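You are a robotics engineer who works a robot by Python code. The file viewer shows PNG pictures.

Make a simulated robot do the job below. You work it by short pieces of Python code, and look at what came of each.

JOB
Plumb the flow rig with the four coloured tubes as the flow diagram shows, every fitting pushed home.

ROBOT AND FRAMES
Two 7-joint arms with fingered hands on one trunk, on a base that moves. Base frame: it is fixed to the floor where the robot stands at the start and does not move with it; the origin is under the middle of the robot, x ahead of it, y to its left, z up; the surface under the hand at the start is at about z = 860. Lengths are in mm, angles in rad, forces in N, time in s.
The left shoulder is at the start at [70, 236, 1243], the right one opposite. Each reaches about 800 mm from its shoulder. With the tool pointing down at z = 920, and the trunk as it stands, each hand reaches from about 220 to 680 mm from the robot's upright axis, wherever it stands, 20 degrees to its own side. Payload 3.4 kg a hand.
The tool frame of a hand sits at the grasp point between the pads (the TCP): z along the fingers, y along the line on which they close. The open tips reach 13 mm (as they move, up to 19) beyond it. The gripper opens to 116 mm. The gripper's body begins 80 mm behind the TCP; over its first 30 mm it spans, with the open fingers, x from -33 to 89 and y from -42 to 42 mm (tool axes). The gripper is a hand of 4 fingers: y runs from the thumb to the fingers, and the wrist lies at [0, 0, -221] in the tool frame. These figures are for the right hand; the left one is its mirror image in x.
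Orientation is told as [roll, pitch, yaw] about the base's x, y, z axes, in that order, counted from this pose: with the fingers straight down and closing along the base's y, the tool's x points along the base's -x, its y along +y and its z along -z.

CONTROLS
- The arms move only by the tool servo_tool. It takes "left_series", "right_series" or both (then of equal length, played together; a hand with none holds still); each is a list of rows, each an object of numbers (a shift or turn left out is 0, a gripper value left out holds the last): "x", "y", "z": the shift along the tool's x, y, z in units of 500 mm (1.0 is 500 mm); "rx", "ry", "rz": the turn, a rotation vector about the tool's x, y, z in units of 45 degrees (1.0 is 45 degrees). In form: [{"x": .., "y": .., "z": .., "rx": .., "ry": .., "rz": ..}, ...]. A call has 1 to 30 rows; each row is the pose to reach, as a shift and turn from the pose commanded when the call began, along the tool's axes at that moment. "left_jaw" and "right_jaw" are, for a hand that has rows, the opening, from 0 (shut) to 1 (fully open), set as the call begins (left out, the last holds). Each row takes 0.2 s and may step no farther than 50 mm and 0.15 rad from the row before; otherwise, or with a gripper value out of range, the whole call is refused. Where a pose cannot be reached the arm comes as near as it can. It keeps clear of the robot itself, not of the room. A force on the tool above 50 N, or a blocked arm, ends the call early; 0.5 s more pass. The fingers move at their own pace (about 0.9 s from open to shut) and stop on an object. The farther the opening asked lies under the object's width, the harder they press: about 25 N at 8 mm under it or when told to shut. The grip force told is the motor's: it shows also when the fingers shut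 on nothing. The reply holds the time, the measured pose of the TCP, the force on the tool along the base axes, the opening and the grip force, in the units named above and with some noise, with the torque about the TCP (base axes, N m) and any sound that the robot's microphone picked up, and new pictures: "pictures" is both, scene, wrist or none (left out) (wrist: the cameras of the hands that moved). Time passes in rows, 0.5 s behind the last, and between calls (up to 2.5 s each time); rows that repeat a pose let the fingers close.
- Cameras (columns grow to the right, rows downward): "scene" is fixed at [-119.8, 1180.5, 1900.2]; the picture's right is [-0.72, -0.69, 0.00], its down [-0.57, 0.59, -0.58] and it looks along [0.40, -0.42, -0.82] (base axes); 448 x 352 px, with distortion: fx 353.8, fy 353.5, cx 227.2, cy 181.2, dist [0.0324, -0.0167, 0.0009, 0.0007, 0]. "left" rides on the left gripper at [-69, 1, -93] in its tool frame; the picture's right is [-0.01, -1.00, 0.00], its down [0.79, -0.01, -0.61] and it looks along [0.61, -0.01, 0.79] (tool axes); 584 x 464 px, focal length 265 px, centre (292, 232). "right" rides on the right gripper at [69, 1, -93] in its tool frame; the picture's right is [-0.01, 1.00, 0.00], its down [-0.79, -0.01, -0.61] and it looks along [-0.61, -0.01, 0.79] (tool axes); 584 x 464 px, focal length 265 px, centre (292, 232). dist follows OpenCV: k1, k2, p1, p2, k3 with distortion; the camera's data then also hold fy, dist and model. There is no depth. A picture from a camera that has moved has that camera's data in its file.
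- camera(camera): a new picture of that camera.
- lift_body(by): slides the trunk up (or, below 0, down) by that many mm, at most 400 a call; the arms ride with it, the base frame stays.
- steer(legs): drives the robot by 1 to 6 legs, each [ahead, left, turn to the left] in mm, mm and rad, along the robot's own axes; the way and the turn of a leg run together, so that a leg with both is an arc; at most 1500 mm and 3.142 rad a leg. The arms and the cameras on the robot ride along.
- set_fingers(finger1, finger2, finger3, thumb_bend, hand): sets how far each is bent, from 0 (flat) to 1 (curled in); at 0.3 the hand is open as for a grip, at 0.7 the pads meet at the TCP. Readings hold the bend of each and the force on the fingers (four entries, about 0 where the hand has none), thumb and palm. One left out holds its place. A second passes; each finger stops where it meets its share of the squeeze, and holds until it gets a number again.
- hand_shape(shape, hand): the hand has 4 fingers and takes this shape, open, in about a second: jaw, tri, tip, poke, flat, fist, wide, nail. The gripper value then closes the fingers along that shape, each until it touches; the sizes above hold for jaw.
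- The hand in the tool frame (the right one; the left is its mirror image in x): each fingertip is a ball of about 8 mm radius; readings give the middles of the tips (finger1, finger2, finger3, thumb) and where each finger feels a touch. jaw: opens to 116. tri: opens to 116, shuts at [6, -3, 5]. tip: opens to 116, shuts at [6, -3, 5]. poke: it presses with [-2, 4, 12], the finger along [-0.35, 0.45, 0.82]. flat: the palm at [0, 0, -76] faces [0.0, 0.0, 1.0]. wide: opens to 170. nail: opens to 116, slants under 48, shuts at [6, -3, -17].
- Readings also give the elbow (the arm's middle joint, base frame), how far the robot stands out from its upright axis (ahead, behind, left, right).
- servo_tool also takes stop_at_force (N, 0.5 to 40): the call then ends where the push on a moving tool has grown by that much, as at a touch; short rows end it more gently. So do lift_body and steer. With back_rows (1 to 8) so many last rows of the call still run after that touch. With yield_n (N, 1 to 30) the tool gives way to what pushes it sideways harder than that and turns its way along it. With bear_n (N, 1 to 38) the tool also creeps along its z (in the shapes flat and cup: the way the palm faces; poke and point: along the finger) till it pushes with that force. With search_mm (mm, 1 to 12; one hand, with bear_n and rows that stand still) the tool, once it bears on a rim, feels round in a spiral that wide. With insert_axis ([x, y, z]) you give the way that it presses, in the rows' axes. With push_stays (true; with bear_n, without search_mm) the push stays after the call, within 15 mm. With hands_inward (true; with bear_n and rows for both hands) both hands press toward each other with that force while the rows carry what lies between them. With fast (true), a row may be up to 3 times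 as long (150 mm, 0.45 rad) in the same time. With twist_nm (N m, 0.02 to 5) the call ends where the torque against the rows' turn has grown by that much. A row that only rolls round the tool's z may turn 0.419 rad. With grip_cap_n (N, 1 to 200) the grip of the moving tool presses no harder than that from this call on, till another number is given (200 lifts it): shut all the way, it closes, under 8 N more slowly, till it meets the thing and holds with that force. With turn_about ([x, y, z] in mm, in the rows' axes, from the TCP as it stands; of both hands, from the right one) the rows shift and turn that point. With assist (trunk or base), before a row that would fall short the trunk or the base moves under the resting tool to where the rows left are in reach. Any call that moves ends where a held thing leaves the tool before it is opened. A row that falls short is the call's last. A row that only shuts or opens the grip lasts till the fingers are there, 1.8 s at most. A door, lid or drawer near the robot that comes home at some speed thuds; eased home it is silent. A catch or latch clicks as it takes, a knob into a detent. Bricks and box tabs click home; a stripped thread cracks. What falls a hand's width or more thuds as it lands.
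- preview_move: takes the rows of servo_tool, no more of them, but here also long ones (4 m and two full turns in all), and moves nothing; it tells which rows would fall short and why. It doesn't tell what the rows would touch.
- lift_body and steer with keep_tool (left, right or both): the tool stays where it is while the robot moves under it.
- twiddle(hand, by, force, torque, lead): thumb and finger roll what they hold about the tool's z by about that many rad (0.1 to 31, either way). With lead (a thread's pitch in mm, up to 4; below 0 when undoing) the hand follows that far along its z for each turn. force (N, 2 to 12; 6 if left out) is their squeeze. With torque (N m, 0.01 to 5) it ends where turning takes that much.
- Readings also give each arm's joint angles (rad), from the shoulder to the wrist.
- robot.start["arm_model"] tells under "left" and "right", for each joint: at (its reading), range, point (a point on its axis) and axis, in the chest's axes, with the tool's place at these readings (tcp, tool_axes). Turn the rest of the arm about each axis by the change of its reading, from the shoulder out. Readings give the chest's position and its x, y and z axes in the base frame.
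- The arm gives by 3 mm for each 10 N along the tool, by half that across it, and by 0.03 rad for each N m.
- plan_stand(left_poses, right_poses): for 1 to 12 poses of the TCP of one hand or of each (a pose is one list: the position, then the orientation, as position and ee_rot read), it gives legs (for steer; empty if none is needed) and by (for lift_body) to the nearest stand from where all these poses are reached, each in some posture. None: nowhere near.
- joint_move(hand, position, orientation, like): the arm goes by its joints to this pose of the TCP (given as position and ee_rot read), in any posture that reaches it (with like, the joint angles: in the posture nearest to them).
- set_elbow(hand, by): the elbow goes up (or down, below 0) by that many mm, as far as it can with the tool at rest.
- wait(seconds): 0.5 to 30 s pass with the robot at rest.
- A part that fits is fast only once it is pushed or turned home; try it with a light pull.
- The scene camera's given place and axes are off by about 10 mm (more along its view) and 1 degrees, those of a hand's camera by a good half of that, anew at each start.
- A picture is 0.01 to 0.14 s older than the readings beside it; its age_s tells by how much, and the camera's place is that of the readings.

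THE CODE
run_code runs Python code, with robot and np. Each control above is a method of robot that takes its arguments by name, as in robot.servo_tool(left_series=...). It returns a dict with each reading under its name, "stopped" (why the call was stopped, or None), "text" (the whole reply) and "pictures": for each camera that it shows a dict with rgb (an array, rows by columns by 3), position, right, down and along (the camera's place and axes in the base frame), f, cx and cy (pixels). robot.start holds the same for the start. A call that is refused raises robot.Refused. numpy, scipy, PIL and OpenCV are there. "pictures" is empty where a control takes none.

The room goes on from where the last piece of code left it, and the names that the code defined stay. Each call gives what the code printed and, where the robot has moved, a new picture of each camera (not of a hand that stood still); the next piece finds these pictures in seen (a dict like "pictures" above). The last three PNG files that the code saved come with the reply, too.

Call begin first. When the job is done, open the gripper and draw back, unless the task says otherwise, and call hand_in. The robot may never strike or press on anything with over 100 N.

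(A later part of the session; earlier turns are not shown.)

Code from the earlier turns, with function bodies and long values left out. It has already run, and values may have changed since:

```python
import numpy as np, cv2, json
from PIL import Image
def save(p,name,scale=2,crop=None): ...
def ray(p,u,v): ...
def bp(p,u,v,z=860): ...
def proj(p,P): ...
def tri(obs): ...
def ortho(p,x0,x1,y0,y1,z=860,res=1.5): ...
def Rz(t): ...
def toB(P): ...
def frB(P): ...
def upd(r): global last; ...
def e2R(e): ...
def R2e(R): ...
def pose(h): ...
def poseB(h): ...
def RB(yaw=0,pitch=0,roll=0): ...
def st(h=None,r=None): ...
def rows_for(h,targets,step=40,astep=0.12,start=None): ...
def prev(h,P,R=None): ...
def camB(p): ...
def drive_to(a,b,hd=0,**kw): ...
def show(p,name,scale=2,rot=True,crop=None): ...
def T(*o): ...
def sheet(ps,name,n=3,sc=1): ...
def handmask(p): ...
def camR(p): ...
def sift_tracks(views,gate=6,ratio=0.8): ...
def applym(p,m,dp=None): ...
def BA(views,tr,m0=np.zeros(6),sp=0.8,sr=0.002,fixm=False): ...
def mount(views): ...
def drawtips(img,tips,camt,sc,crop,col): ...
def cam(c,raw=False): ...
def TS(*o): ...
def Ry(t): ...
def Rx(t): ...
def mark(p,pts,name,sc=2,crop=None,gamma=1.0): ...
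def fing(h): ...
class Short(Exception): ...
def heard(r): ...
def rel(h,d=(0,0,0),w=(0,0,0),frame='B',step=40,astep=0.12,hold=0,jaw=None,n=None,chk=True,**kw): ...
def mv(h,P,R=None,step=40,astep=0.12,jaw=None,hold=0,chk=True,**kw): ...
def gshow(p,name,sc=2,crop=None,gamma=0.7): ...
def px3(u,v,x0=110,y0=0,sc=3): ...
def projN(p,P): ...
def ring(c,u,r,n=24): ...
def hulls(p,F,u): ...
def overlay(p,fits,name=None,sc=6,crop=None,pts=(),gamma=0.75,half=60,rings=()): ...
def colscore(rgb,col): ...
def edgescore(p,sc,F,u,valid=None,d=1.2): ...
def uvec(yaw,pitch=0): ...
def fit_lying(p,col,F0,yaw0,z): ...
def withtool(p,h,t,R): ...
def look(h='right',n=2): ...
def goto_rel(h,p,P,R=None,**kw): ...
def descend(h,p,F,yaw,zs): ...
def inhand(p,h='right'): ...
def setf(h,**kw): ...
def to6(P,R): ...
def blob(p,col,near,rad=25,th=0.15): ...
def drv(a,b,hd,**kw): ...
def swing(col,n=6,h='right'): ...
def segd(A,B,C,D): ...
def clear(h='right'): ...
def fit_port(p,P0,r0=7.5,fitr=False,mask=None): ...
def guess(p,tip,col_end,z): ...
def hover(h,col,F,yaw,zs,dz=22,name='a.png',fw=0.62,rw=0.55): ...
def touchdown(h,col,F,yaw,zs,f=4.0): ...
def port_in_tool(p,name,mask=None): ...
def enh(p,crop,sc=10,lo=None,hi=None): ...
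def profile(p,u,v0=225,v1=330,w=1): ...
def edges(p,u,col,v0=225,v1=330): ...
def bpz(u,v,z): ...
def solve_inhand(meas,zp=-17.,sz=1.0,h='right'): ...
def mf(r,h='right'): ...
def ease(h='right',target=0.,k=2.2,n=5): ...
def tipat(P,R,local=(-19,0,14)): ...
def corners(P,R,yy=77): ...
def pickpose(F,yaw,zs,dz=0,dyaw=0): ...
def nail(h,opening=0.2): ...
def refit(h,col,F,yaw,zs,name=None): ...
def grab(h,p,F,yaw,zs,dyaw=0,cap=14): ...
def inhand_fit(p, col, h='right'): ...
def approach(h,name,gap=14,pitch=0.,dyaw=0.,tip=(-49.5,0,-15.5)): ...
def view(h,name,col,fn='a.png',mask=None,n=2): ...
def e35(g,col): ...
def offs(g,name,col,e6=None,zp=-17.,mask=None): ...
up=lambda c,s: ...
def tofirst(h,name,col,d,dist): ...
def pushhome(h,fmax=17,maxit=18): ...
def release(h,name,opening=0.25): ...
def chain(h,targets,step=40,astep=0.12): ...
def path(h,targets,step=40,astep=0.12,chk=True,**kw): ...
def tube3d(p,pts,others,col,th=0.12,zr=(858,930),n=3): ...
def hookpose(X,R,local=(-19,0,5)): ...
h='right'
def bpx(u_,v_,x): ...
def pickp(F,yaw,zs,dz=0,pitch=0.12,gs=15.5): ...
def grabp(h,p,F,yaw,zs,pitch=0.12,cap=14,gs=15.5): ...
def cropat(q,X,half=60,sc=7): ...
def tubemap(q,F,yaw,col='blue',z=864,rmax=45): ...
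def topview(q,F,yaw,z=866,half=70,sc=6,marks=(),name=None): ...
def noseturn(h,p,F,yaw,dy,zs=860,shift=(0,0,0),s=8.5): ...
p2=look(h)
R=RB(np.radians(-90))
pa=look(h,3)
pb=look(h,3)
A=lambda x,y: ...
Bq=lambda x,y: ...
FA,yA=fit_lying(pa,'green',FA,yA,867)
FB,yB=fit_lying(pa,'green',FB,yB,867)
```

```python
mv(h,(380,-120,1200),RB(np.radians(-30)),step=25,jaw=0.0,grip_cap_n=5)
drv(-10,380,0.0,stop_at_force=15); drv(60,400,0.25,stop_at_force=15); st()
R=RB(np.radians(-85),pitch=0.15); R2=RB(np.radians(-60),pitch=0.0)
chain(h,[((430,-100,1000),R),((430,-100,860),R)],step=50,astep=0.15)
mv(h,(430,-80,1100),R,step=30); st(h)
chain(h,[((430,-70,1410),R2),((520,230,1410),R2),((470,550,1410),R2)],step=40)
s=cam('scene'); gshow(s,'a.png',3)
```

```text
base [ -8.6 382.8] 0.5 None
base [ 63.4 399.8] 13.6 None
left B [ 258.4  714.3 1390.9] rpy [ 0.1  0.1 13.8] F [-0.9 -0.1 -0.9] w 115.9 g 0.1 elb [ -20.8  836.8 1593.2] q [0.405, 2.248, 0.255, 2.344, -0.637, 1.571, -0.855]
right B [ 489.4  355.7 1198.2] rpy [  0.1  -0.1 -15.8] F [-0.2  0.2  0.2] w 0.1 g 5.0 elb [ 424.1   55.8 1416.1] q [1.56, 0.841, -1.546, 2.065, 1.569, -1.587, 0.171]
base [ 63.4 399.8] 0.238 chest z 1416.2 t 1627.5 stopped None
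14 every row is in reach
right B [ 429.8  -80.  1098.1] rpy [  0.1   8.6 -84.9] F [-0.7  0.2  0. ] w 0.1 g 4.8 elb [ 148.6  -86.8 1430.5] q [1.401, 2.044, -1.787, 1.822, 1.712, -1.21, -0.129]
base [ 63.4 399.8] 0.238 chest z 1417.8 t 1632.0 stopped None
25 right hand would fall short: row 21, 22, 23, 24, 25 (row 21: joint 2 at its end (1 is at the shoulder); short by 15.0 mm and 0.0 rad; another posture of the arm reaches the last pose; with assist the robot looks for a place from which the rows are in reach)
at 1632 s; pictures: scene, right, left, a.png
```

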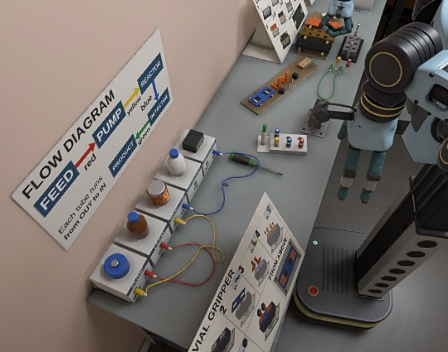

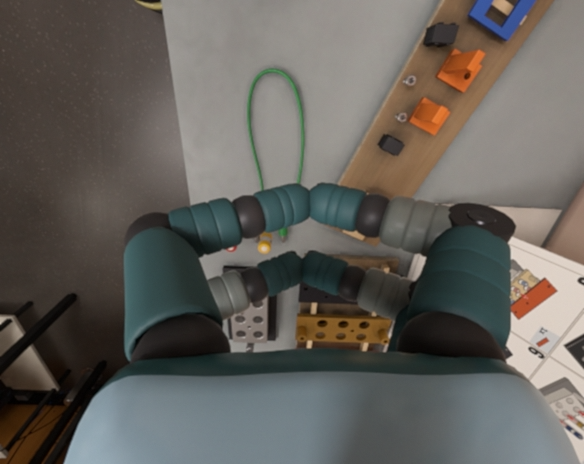

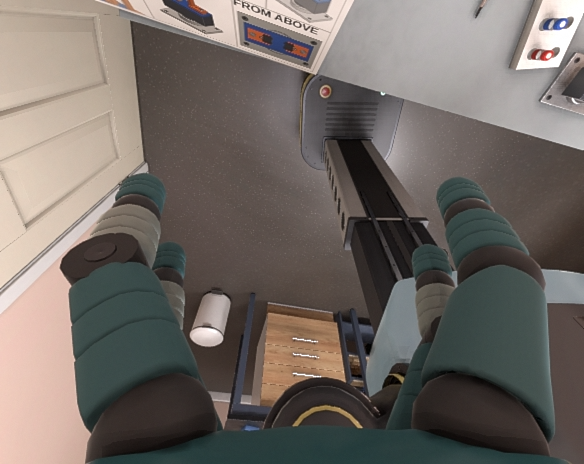

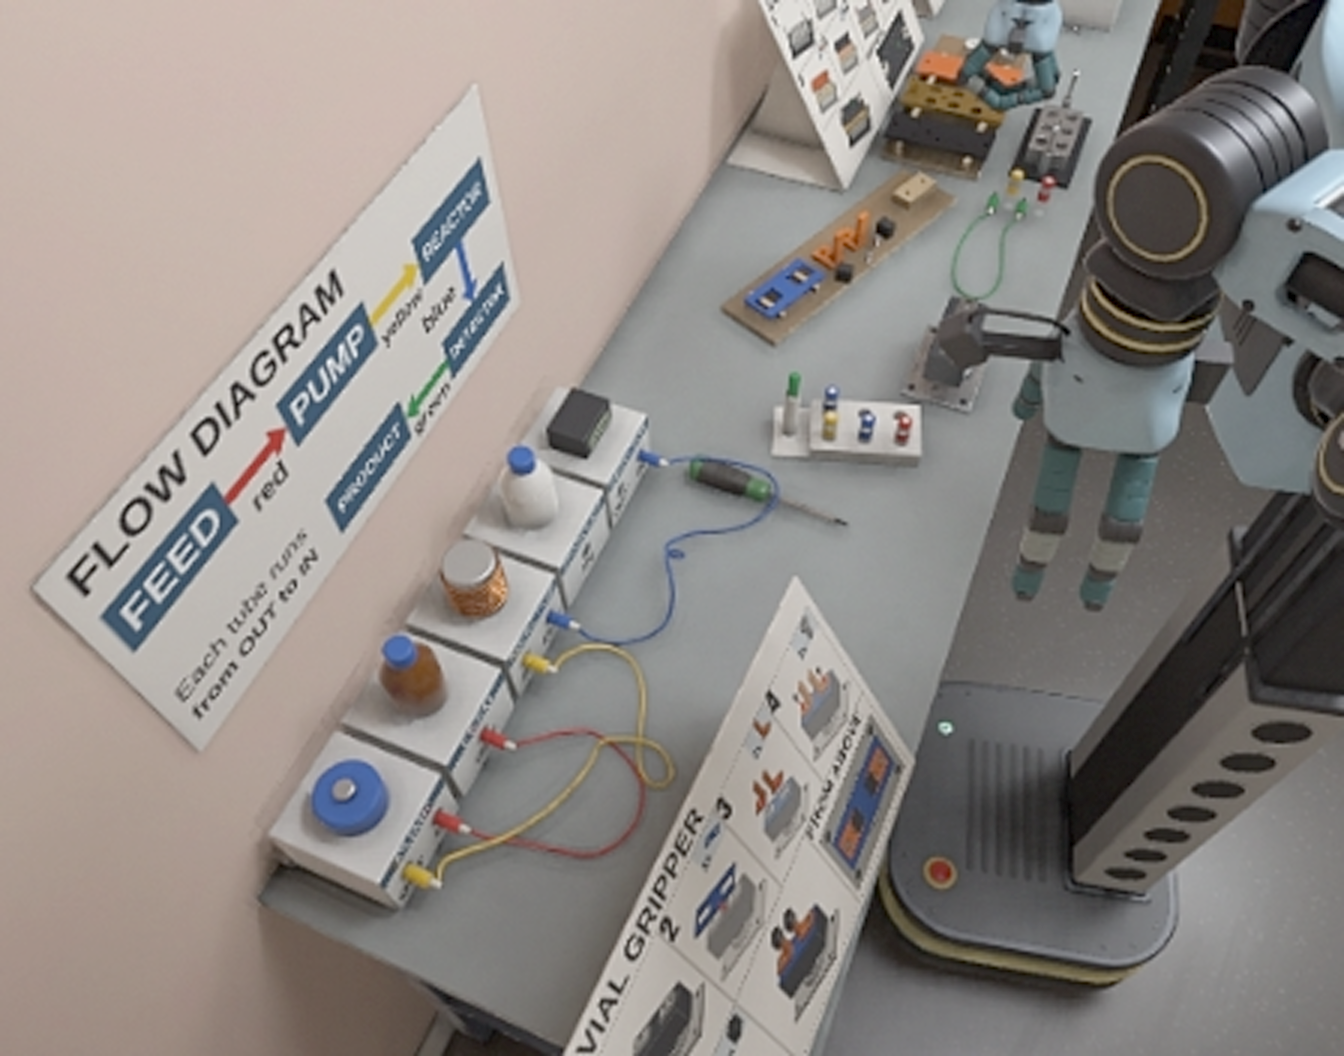

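```python
upd(robot.hand_shape(shape='jaw',hand=h))
R=RB(np.radians(60)); mv(h,(390,-40,1060),RB(np.radians(-10)),step=25); mv(h,(385,-40,1020),R,step=20,hold=2); pc=look(h,2); st(h)
mv(h,(340,30,1060),R,step=20,hold=2); pd=look(h,2)
gshow(pc,'a.png',2.5); gshow(pd,'b.png',2.5)
```

```text
right B [ 385.6  -41.7 1019.1] rpy [ 0.3  0.1 60.1] F [ 0.8  0.4 -0.2] w 114.5 g 0.0 elb [ 157.   -85.8 1439.9] q [1.201, 2.016, -1.934, 2.051, 1.37, -0.885, -2.3]
base [ 63.4 399.8] 0.238 chest z 1414.2 t 1638.3 stopped None
at 1640 s; pictures: scene, right, a.png, b.png
```

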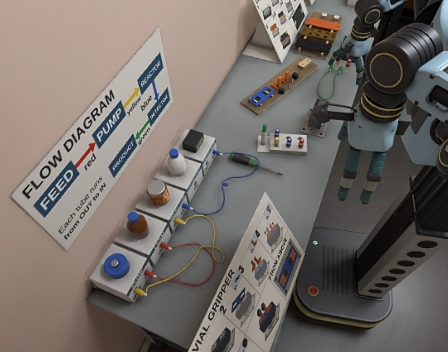

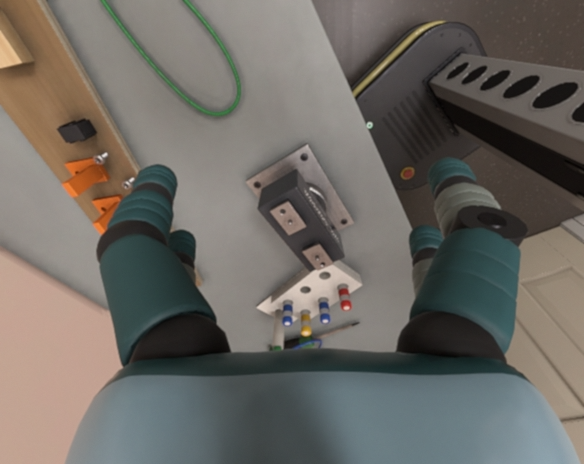

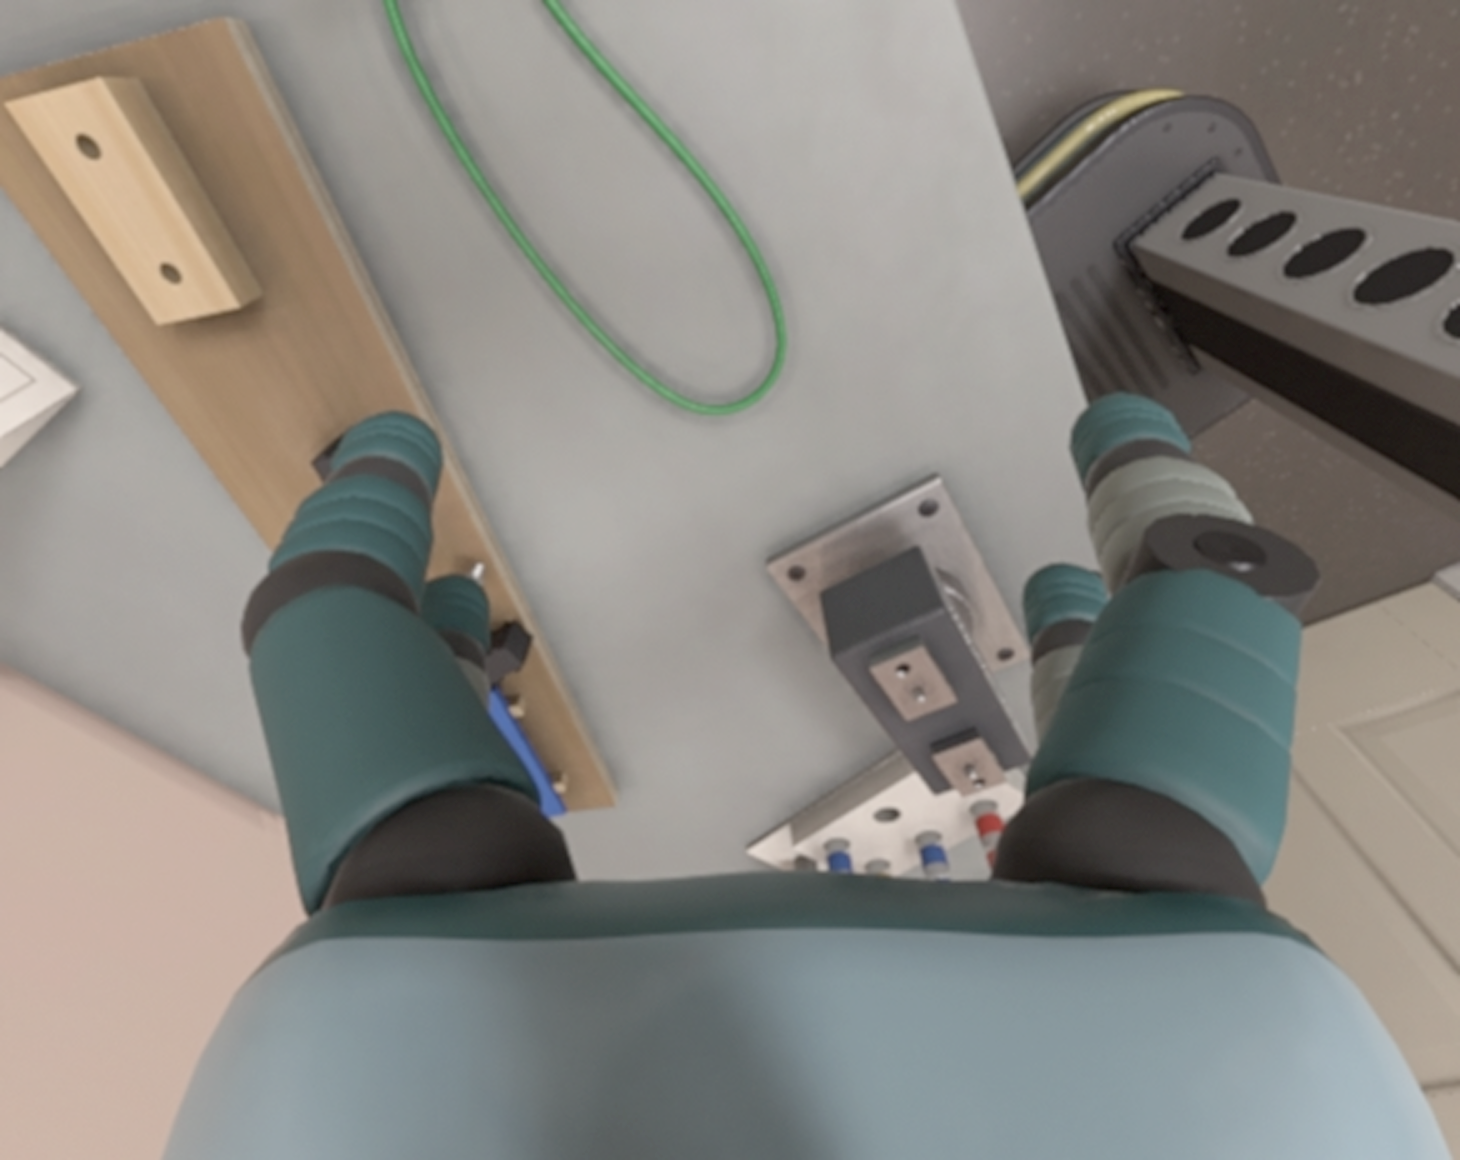

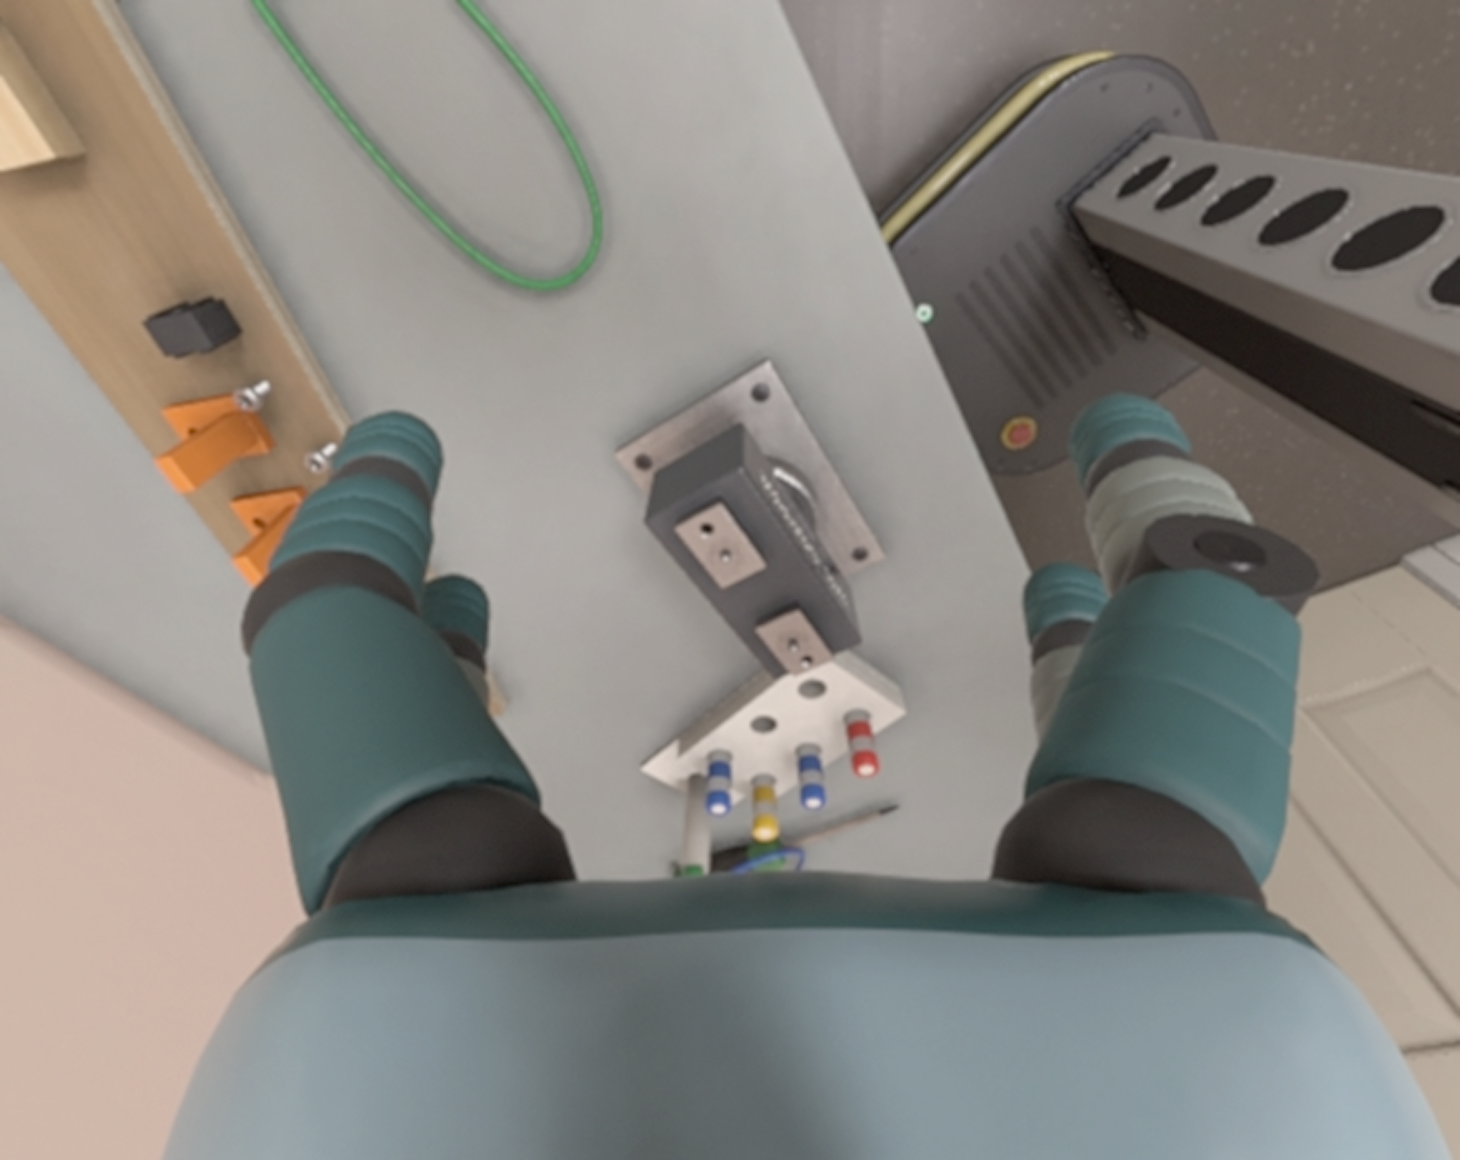

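```python
for nm,a_,b_ in [('plate corner1',(938,477),(768,360)),('plate corner2',(768,563),(616,453)),('block top1',(944,605),(743,468)),('block top2',(835,658),(646,521)),('block low1',(918,549),(742,425)),('pin',(920,693),(726,555))]:
    print(nm,tri([(pc,*Bq(*a_)),(pd,*Bq(*b_))]))
print('apex',bp(pc,*Bq(735,409),862.5),bp(pc,*Bq(700,408),862.5),bp(pc,*Bq(770,382),862.5),'board',bp(pc,*Bq(245,20),860),bp(pc,*Bq(615,805),860))
```

```text
plate corner1 (array([344.6,  63.8, 863. ]), [0.1, 0.1])
plate corner2 (array([431.9,  64.6, 864.4]), [0.2, 0.2])
block top1 (array([364.7,  74.8, 929.5]), [0.6, 0.6])
block top2 (array([410.4,  73. , 934.6]), [0.1, 0.1])
block low1 (array([365. ,  74.3, 890.9]), [0.2, 0.2])
pin (array([387.3,  98.7, 944.4]), [0.2, 0.2])
apex [405.6 -10.2 862.5] [417.7 -18.1 862.5] [387.6 -12.6 862.5] board [ 469.7 -193.6  860. ] [618.7 188.5 860. ]
at 1640 s; pictures: none, as the robot has not moved
```

```python
def scn(n=4):
    ss=[cam('scene') for i in range(n)]; s=ss[0]; s['rgb']=np.mean([x['rgb'] for x in ss],0).astype(np.uint8); return s
R=RB(np.radians(85),pitch=0.05); loc=np.array([-19,0,5.])
X=np.array([399,-36,868.5])
mv(h,X+[0,0,110]-R@loc,R,step=15,jaw=0.0,hold=3,grip_cap_n=5); st(h)
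mv(h,X+[0,0,25]-R@loc,R,step=10,hold=2,stop_at_force=4); q0=look(h,2); t,Rt=q0['tool']; print(t+Rt@loc)
goto_rel(h,q0,X+[0,0,5]-R@loc,R,step=5,hold=1,stop_at_force=3,chk=False)
rel(h,(0,0,-9),step=0.7,stop_at_force=2,chk=False); st(h); rel(h,(0,0,0.5),chk=False)
s0=scn(); q1=look(h,1)
rel(h,(0,36,0),step=1.5,stop_at_force=4,chk=False); st(h)
s1=scn(); q2=look(h,1)
Image.fromarray(np.hstack([enh(q,(305,45,365,105),12) for q in (s0,s1)])).save('a.png'); sheet([q1,q2],'b.png',2,1.4)
```

```text
right B [399.9 -54.3 984.3] rpy [ 0.2  2.9 84.9] F [ 0.7 -0.6 -0.1] w 36.5 g 0.1 elb [ 195.1  -89.5 1429.9] q [1.121, 1.862, -1.96, 1.922, 1.314, -0.78, -2.651]
base [ 63.4 399.8] 0.238 chest z 1417.0 t 1642.9 stopped None
[398.4 -36.4 893. ]
STOPPED stopped in row 9 (right hand): the force on the tool changed by as much as was asked; the commanded pose now lies on the row's line, as far along as the tool got
right B [396.4 -54.  874.5] rpy [ 0.1  2.7 85. ] F [-0.3 -0.3  1.3] w 0.3 g 5.0 elb [ 277.6  -74.3 1377.2] q [0.956, 1.484, -2.121, 1.58, 1.33, -0.438, -2.517]
base [ 63.4 399.8] 0.238 chest z 1416.9 t 1651.1 stopped stopped in row 9 (right hand): the force on the tool changed by as much as was asked; the commanded pose now lies on the row's line, as far along as the tool got
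right B [397.9 -18.6 875.9] rpy [ 0.   2.7 85. ] F [-0.6 -0.4  0.2] w 0.3 g 5.0 elb [ 281.4  -70.5 1371.5] q [0.953, 1.466, -2.096, 1.672, 1.147, -0.494, -2.3]
base [ 63.4 399.8] 0.238 chest z 1417.0 t 1657.1 stopped None
at 1657 s; pictures: scene, right, a.png, b.png
```

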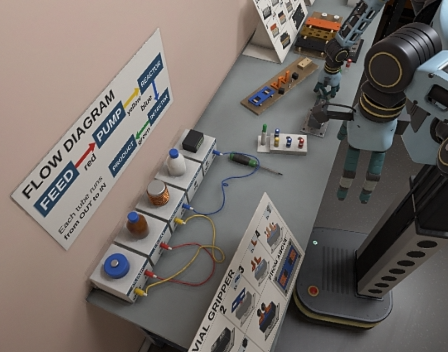

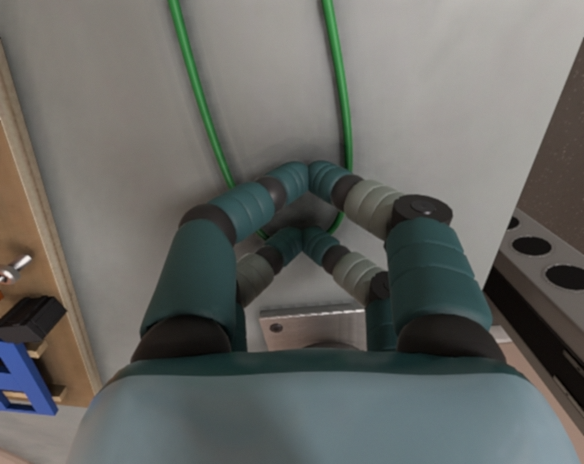

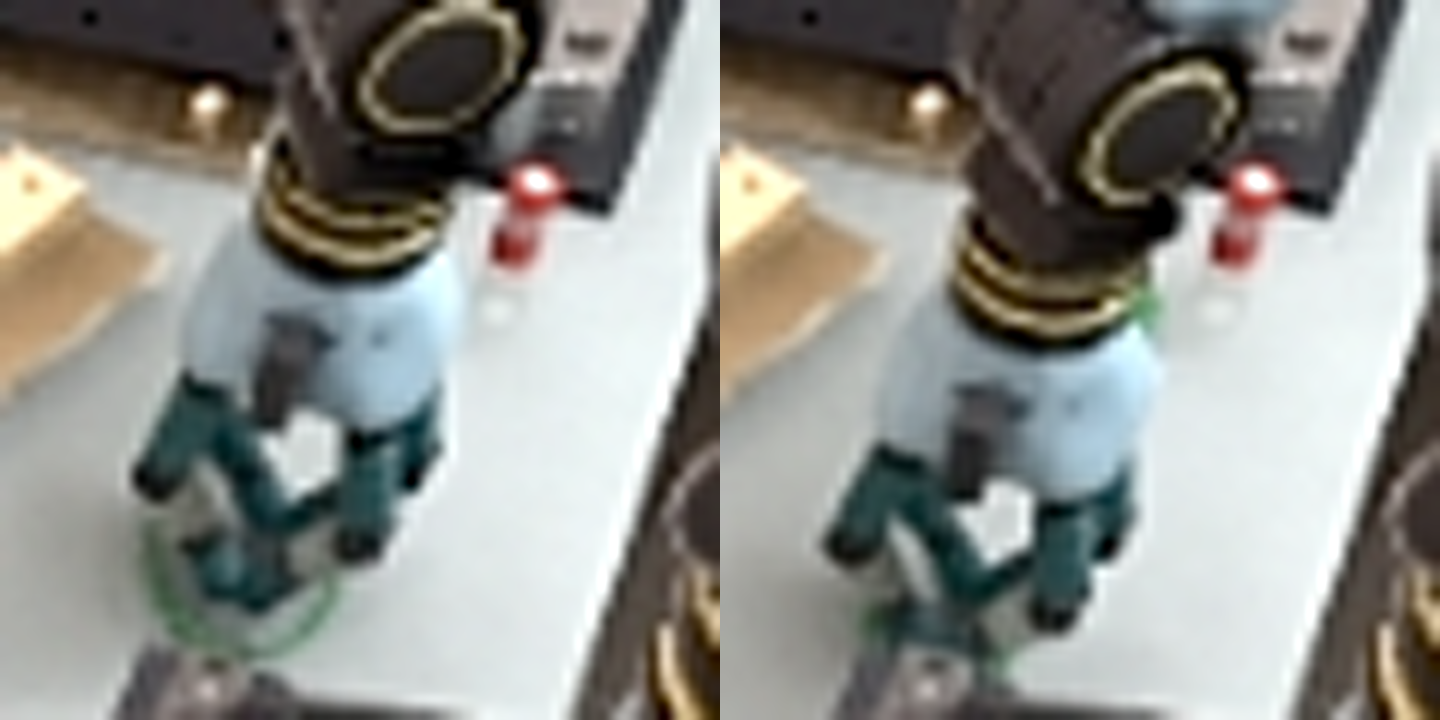

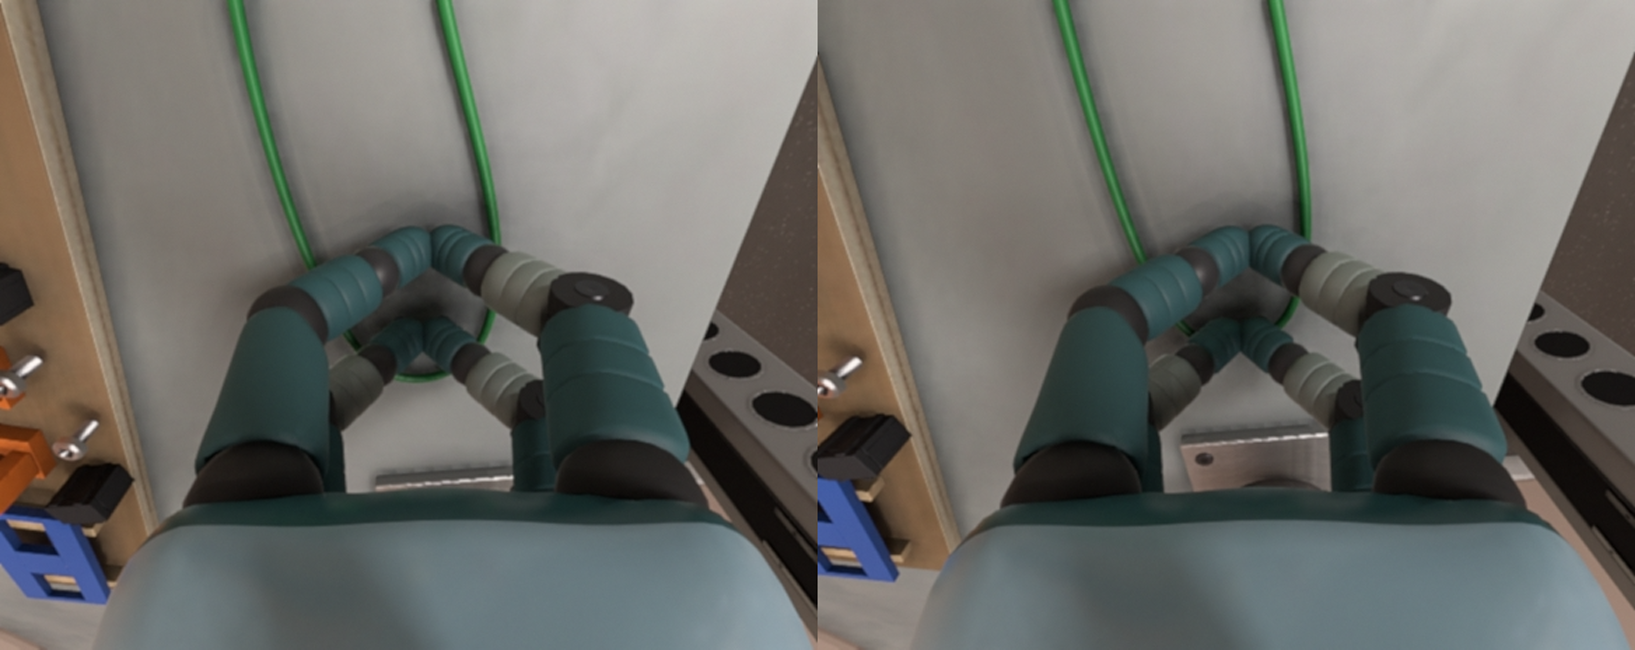

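```python
st(h); fing(h)
import inspect
```

```text
right B [397.9 -18.6 875.9] rpy [ 0.   2.7 85. ] F [-0.6 -0.4  0.2] w 0.3 g 5.0 elb [ 281.4  -70.5 1371.5] q [0.953, 1.466, -2.096, 1.672, 1.147, -0.494, -2.3]
base [ 63.4 399.8] 0.238 chest z 1417.0 t 1657.1 stopped None
tips [[19.9, 7.9, 4.3], [-18.6, 6.3, 4.1], [-18.6, -5.8, 4.2], [18.9, -2.6, 5.0]] ff [0.0, 0.0, 0.0, 0.0, 0.0, 0.1] bend [0.7, 0.71, 0.71, 0.7] T [0.0, 0.03, -0.01]
at 1657 s; pictures: none, as the robot has not moved
```

```python
s=scn()
gshow(s,'s.png',sc=2)
p=look('right',2)
gshow(p,'r.png',sc=2)
print(type(s), s.keys() if isinstance(s,dict) else None)
```

```text
<class 'dict'> dict_keys(['position', 'right', 'down', 'along', 'f', 'cx', 'cy', 'fy', 'dist', 'model', 'age_s', 'rgb'])
at 1657 s; pictures: s.png, r.png
```

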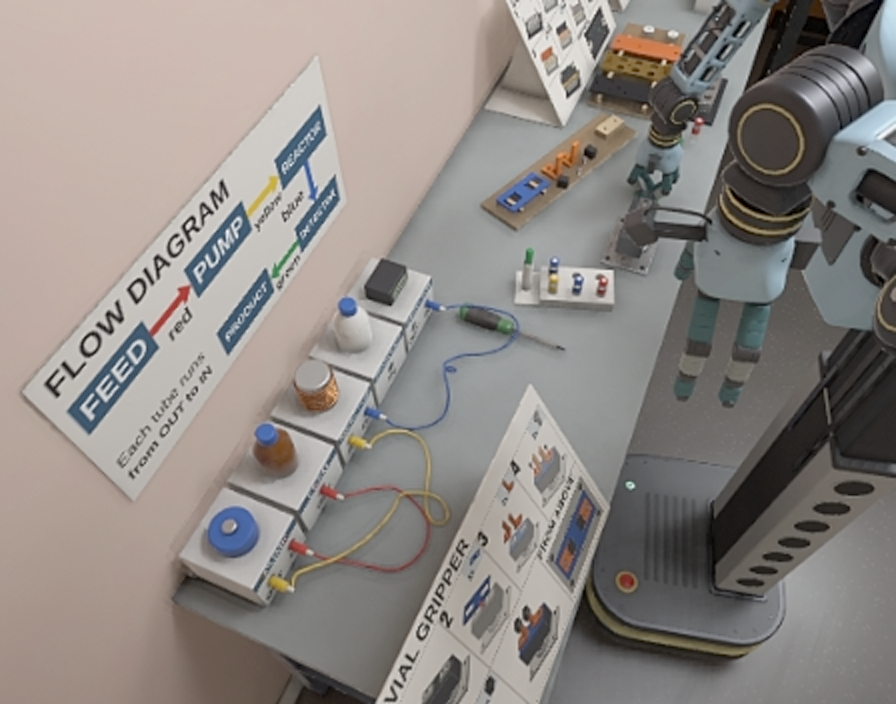

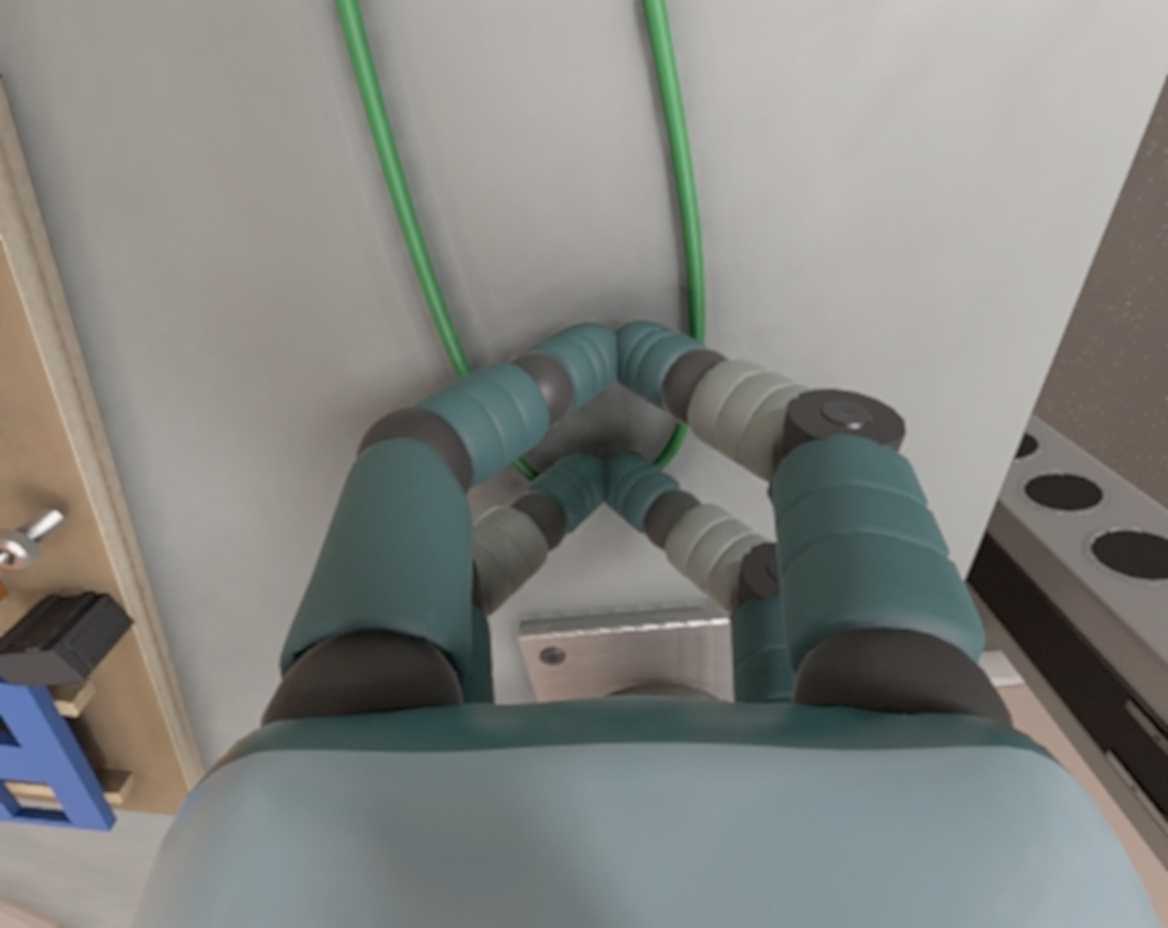

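```python
d=38*np.array([np.cos(np.radians(93)),np.sin(np.radians(93)),0])
rel(h,d,step=3,stop_at_force=4)
st(h); fing(h)
p=look('right',2); gshow(p,'r.png',sc=2)
```

```text
right B [395.7  20.  874.6] rpy [ 0.   2.7 85. ] F [-0.5 -0.   0.8] w 0.3 g 4.7 elb [ 292.7  -65.7 1367.3] q [0.941, 1.428, -2.072, 1.754, 0.998, -0.559, -2.108]
base [ 63.4 399.8] 0.238 chest z 1417.0 t 1660.7 stopped None
tips [[19.9, 7.9, 4.3], [-18.6, 6.3, 4.1], [-18.6, -5.8, 4.2], [18.9, -2.6, 5.0]] ff [0.0, 0.1, 0.0, 0.0, 0.0, 0.1] bend [0.7, 0.71, 0.71, 0.7] T [-0.0, 0.04, -0.01]
at 1661 s; pictures: scene, right, r.png
```

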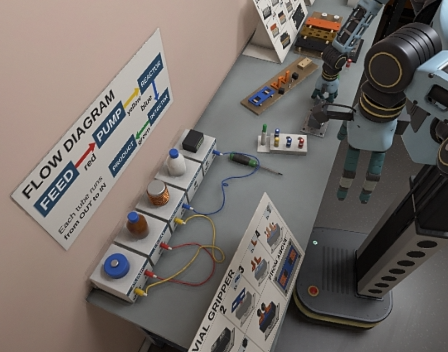

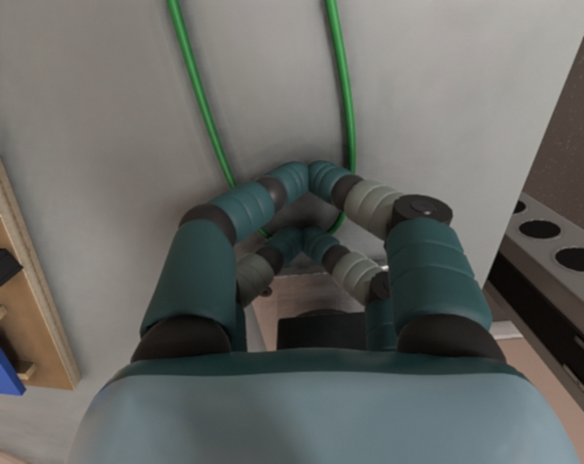

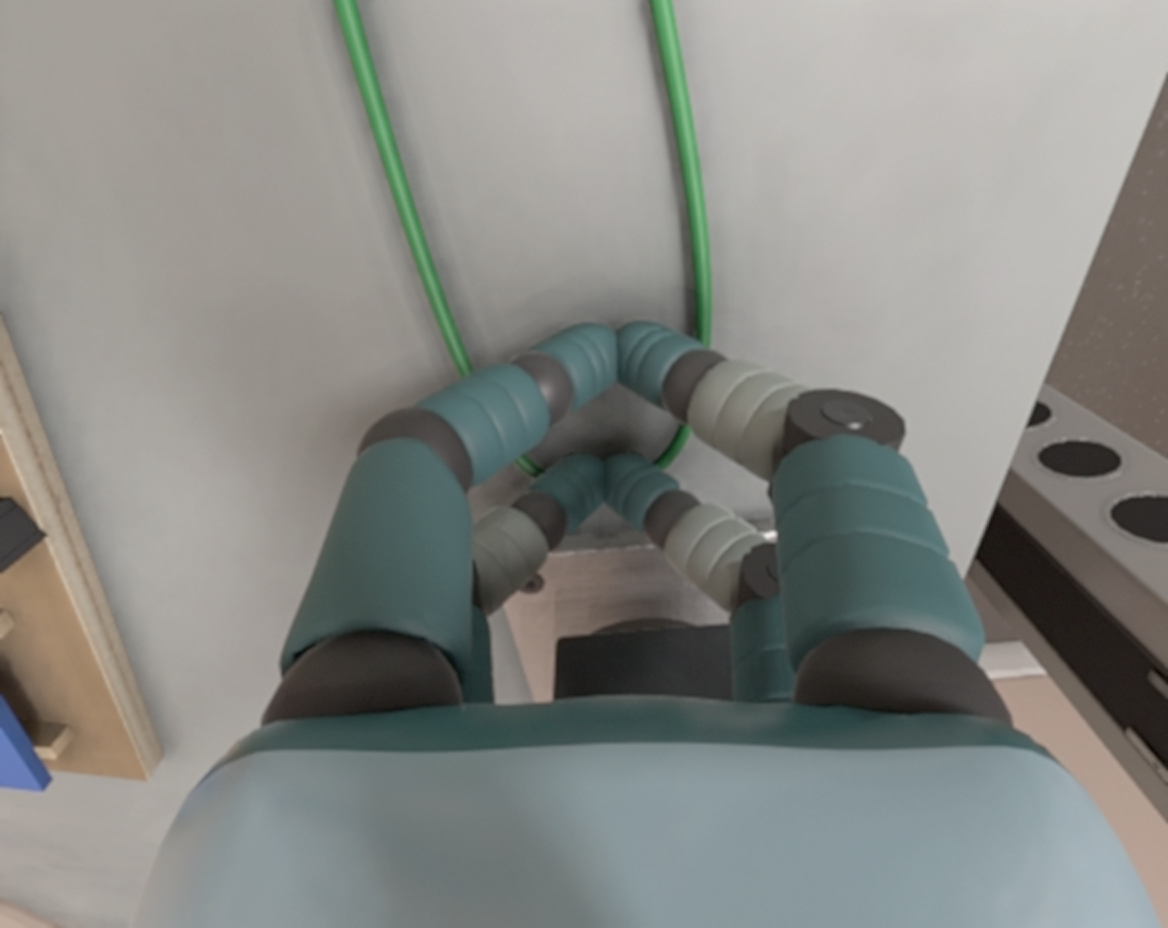

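```python
rel(h,(0.4,-8,1),step=4)
rel(h,(0,-5,60),step=15)
st(h)
rel(h,(0,-30,90),step=30)
st(h)
p=look('right',2); gshow(p,'r.png',sc=2)
s=scn(); im=enh(s,(290,20,400,150),sc=7)
print(type(im))
```

```text
right B [396.5   7.7 935.9] rpy [ 0.   2.7 85. ] F [-0.5 -1.3  0.6] w 0.3 g 5.2 elb [ 242.1  -83.5 1405.4] q [1.002, 1.653, -1.984, 1.939, 1.084, -0.695, -2.279]
base [ 63.4 399.8] 0.238 chest z 1417.0 t 1663.4 stopped None
right B [ 394.6  -22.4 1027. ] rpy [-0.3  2.8 85.3] F [ 0.5 -0.3  0.1] w 0.3 g 5.1 elb [ 172.6  -87.3 1449.2] q [1.077, 1.972, -1.812, 2.122, 1.286, -0.901, -2.573]
base [ 63.4 399.8] 0.238 chest z 1414.2 t 1664.7 stopped None
<class 'numpy.ndarray'>
at 1665 s; pictures: scene, right, r.png
```

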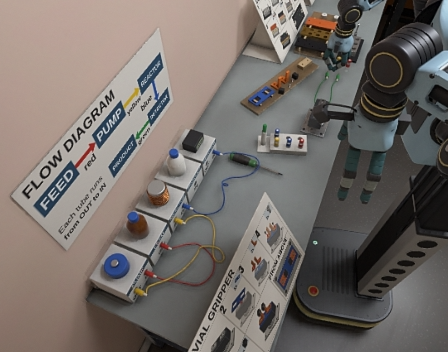

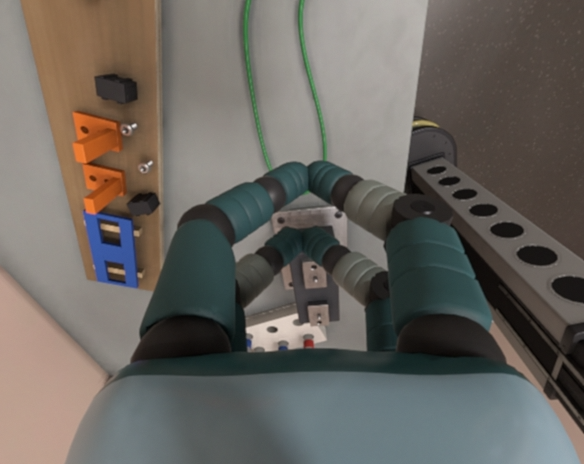

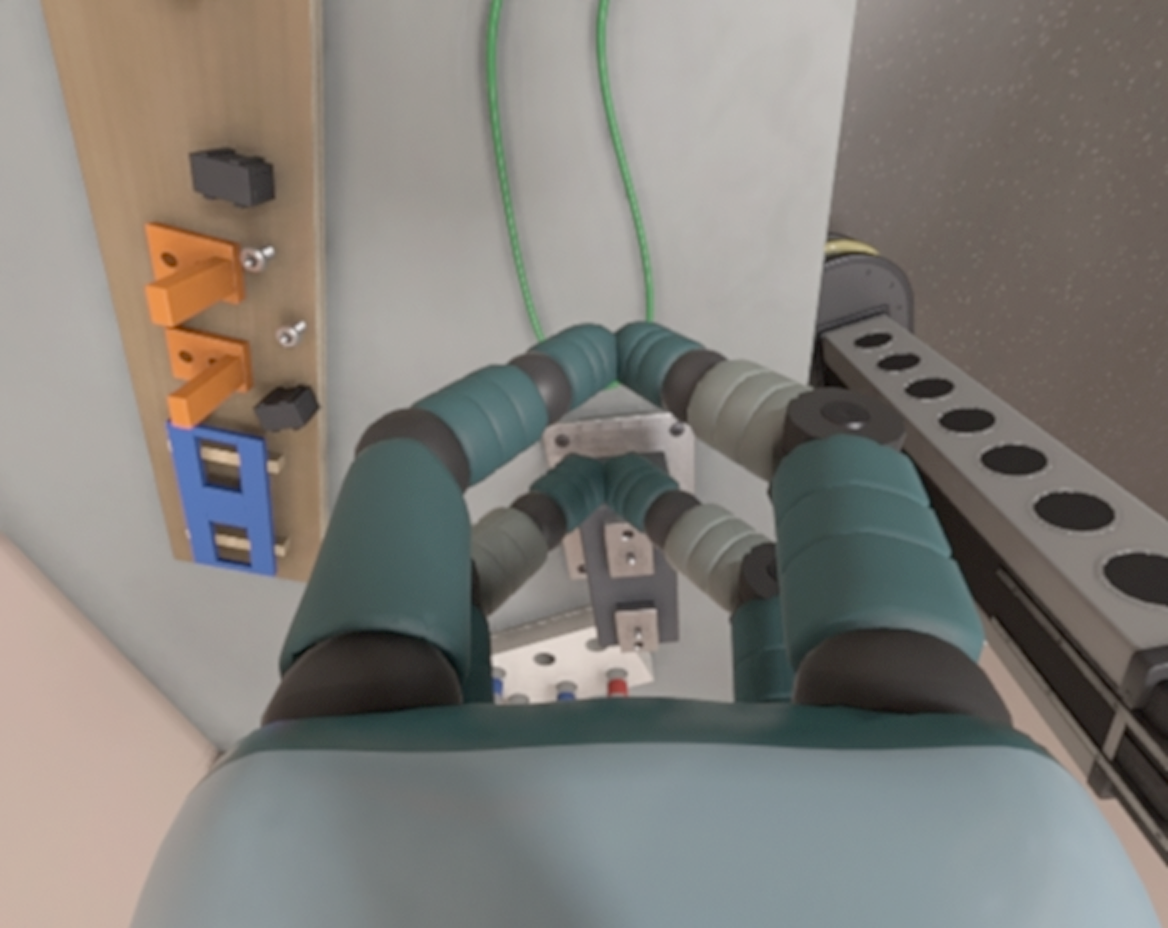

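```python
path(h,[(np.array([395,-50,1040.]),RB(np.radians(0),0,0)),(np.array([398,-110,1010.]),RB(np.radians(-85),0,0))],step=40,astep=0.14)
st(h)
r=rel(h,(0,0,0),jaw=0.6,hold=3)
st(h)
p=look('right',2); gshow(p,'r.png',sc=2)
```

```text
right B [ 396.7 -112.1 1008.8] rpy [ -0.2   0.1 -85. ] F [-0.6  0.2  0.9] w 0.3 g 5.2 elb [ 165.7  -85.7 1429.2] q [1.255, 1.976, -1.974, 1.778, 1.557, -0.869, -0.065]
base [ 63.4 399.8] 0.238 chest z 1413.7 t 1669.6 stopped None
right B [ 396.6 -112.2 1008.9] rpy [ -0.2   0.1 -85. ] F [-0.7  0.7 -0.4] w 69.5 g 0.2 elb [ 165.7  -85.7 1429.2] q [1.255, 1.976, -1.974, 1.778, 1.555, -0.869, -0.066]
base [ 63.4 399.8] 0.238 chest z 1413.7 t 1671.2 stopped None
at 1671 s; pictures: scene, right, r.png
```

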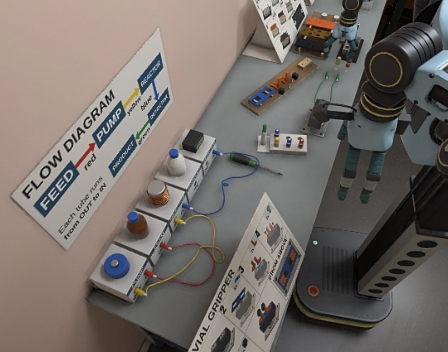

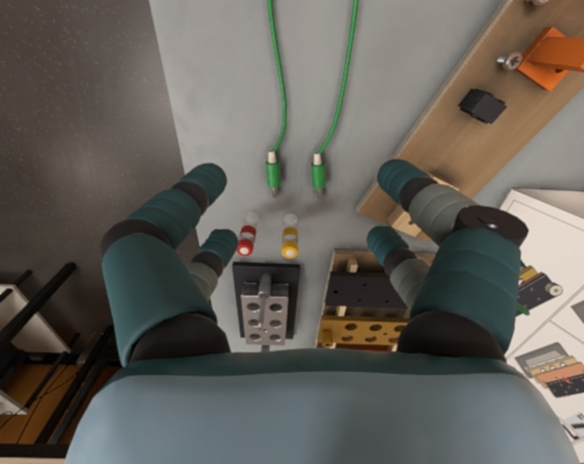

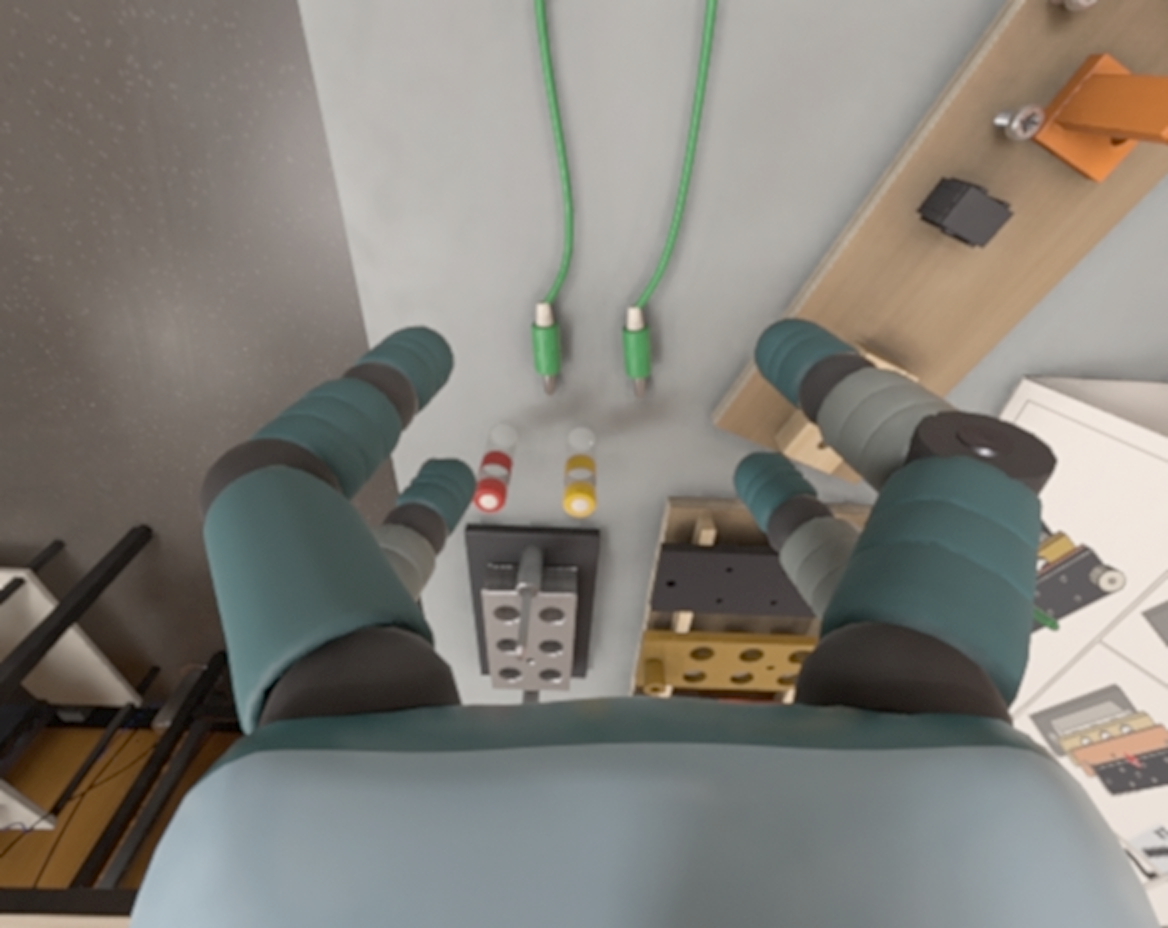

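```python
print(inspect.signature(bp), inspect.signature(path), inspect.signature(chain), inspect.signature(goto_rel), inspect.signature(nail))
gA=guess(p,(275,197),(271.5,151.5),866); gB=guess(p,(320,198),(318,153.5),866)
print(gA,gB)
fA=fit_lying(p,'green',gA[0],gA[1],866); fB=fit_lying(p,'green',gB[0],gB[1],866)
print(fA,fB)
for nm,px in (('red vial',(252,218)),('yel vial',(290.5,220))):
    print(nm,bp(p,px,860))
for px in [(274,150),(281,135),(285,110),(282,75),(273,30),(270,0),(320,151),(332,130),(343,95),(351,45),(356,0)]:
    print(px,np.round(bp(p,px,862),1))
```

```text
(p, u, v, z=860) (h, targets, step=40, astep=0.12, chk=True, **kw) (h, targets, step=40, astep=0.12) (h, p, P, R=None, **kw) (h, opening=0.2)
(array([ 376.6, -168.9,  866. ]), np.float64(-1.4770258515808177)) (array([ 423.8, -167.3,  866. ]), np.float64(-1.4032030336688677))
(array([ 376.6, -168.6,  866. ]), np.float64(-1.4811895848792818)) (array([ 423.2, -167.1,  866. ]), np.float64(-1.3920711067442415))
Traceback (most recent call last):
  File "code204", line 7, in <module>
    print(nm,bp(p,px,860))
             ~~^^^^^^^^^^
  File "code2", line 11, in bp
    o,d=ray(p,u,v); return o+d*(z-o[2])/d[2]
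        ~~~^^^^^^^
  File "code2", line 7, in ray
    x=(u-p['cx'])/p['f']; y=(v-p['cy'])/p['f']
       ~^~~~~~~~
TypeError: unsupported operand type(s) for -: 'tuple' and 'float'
at 1671 s; pictures: none, as the robot has not moved
```

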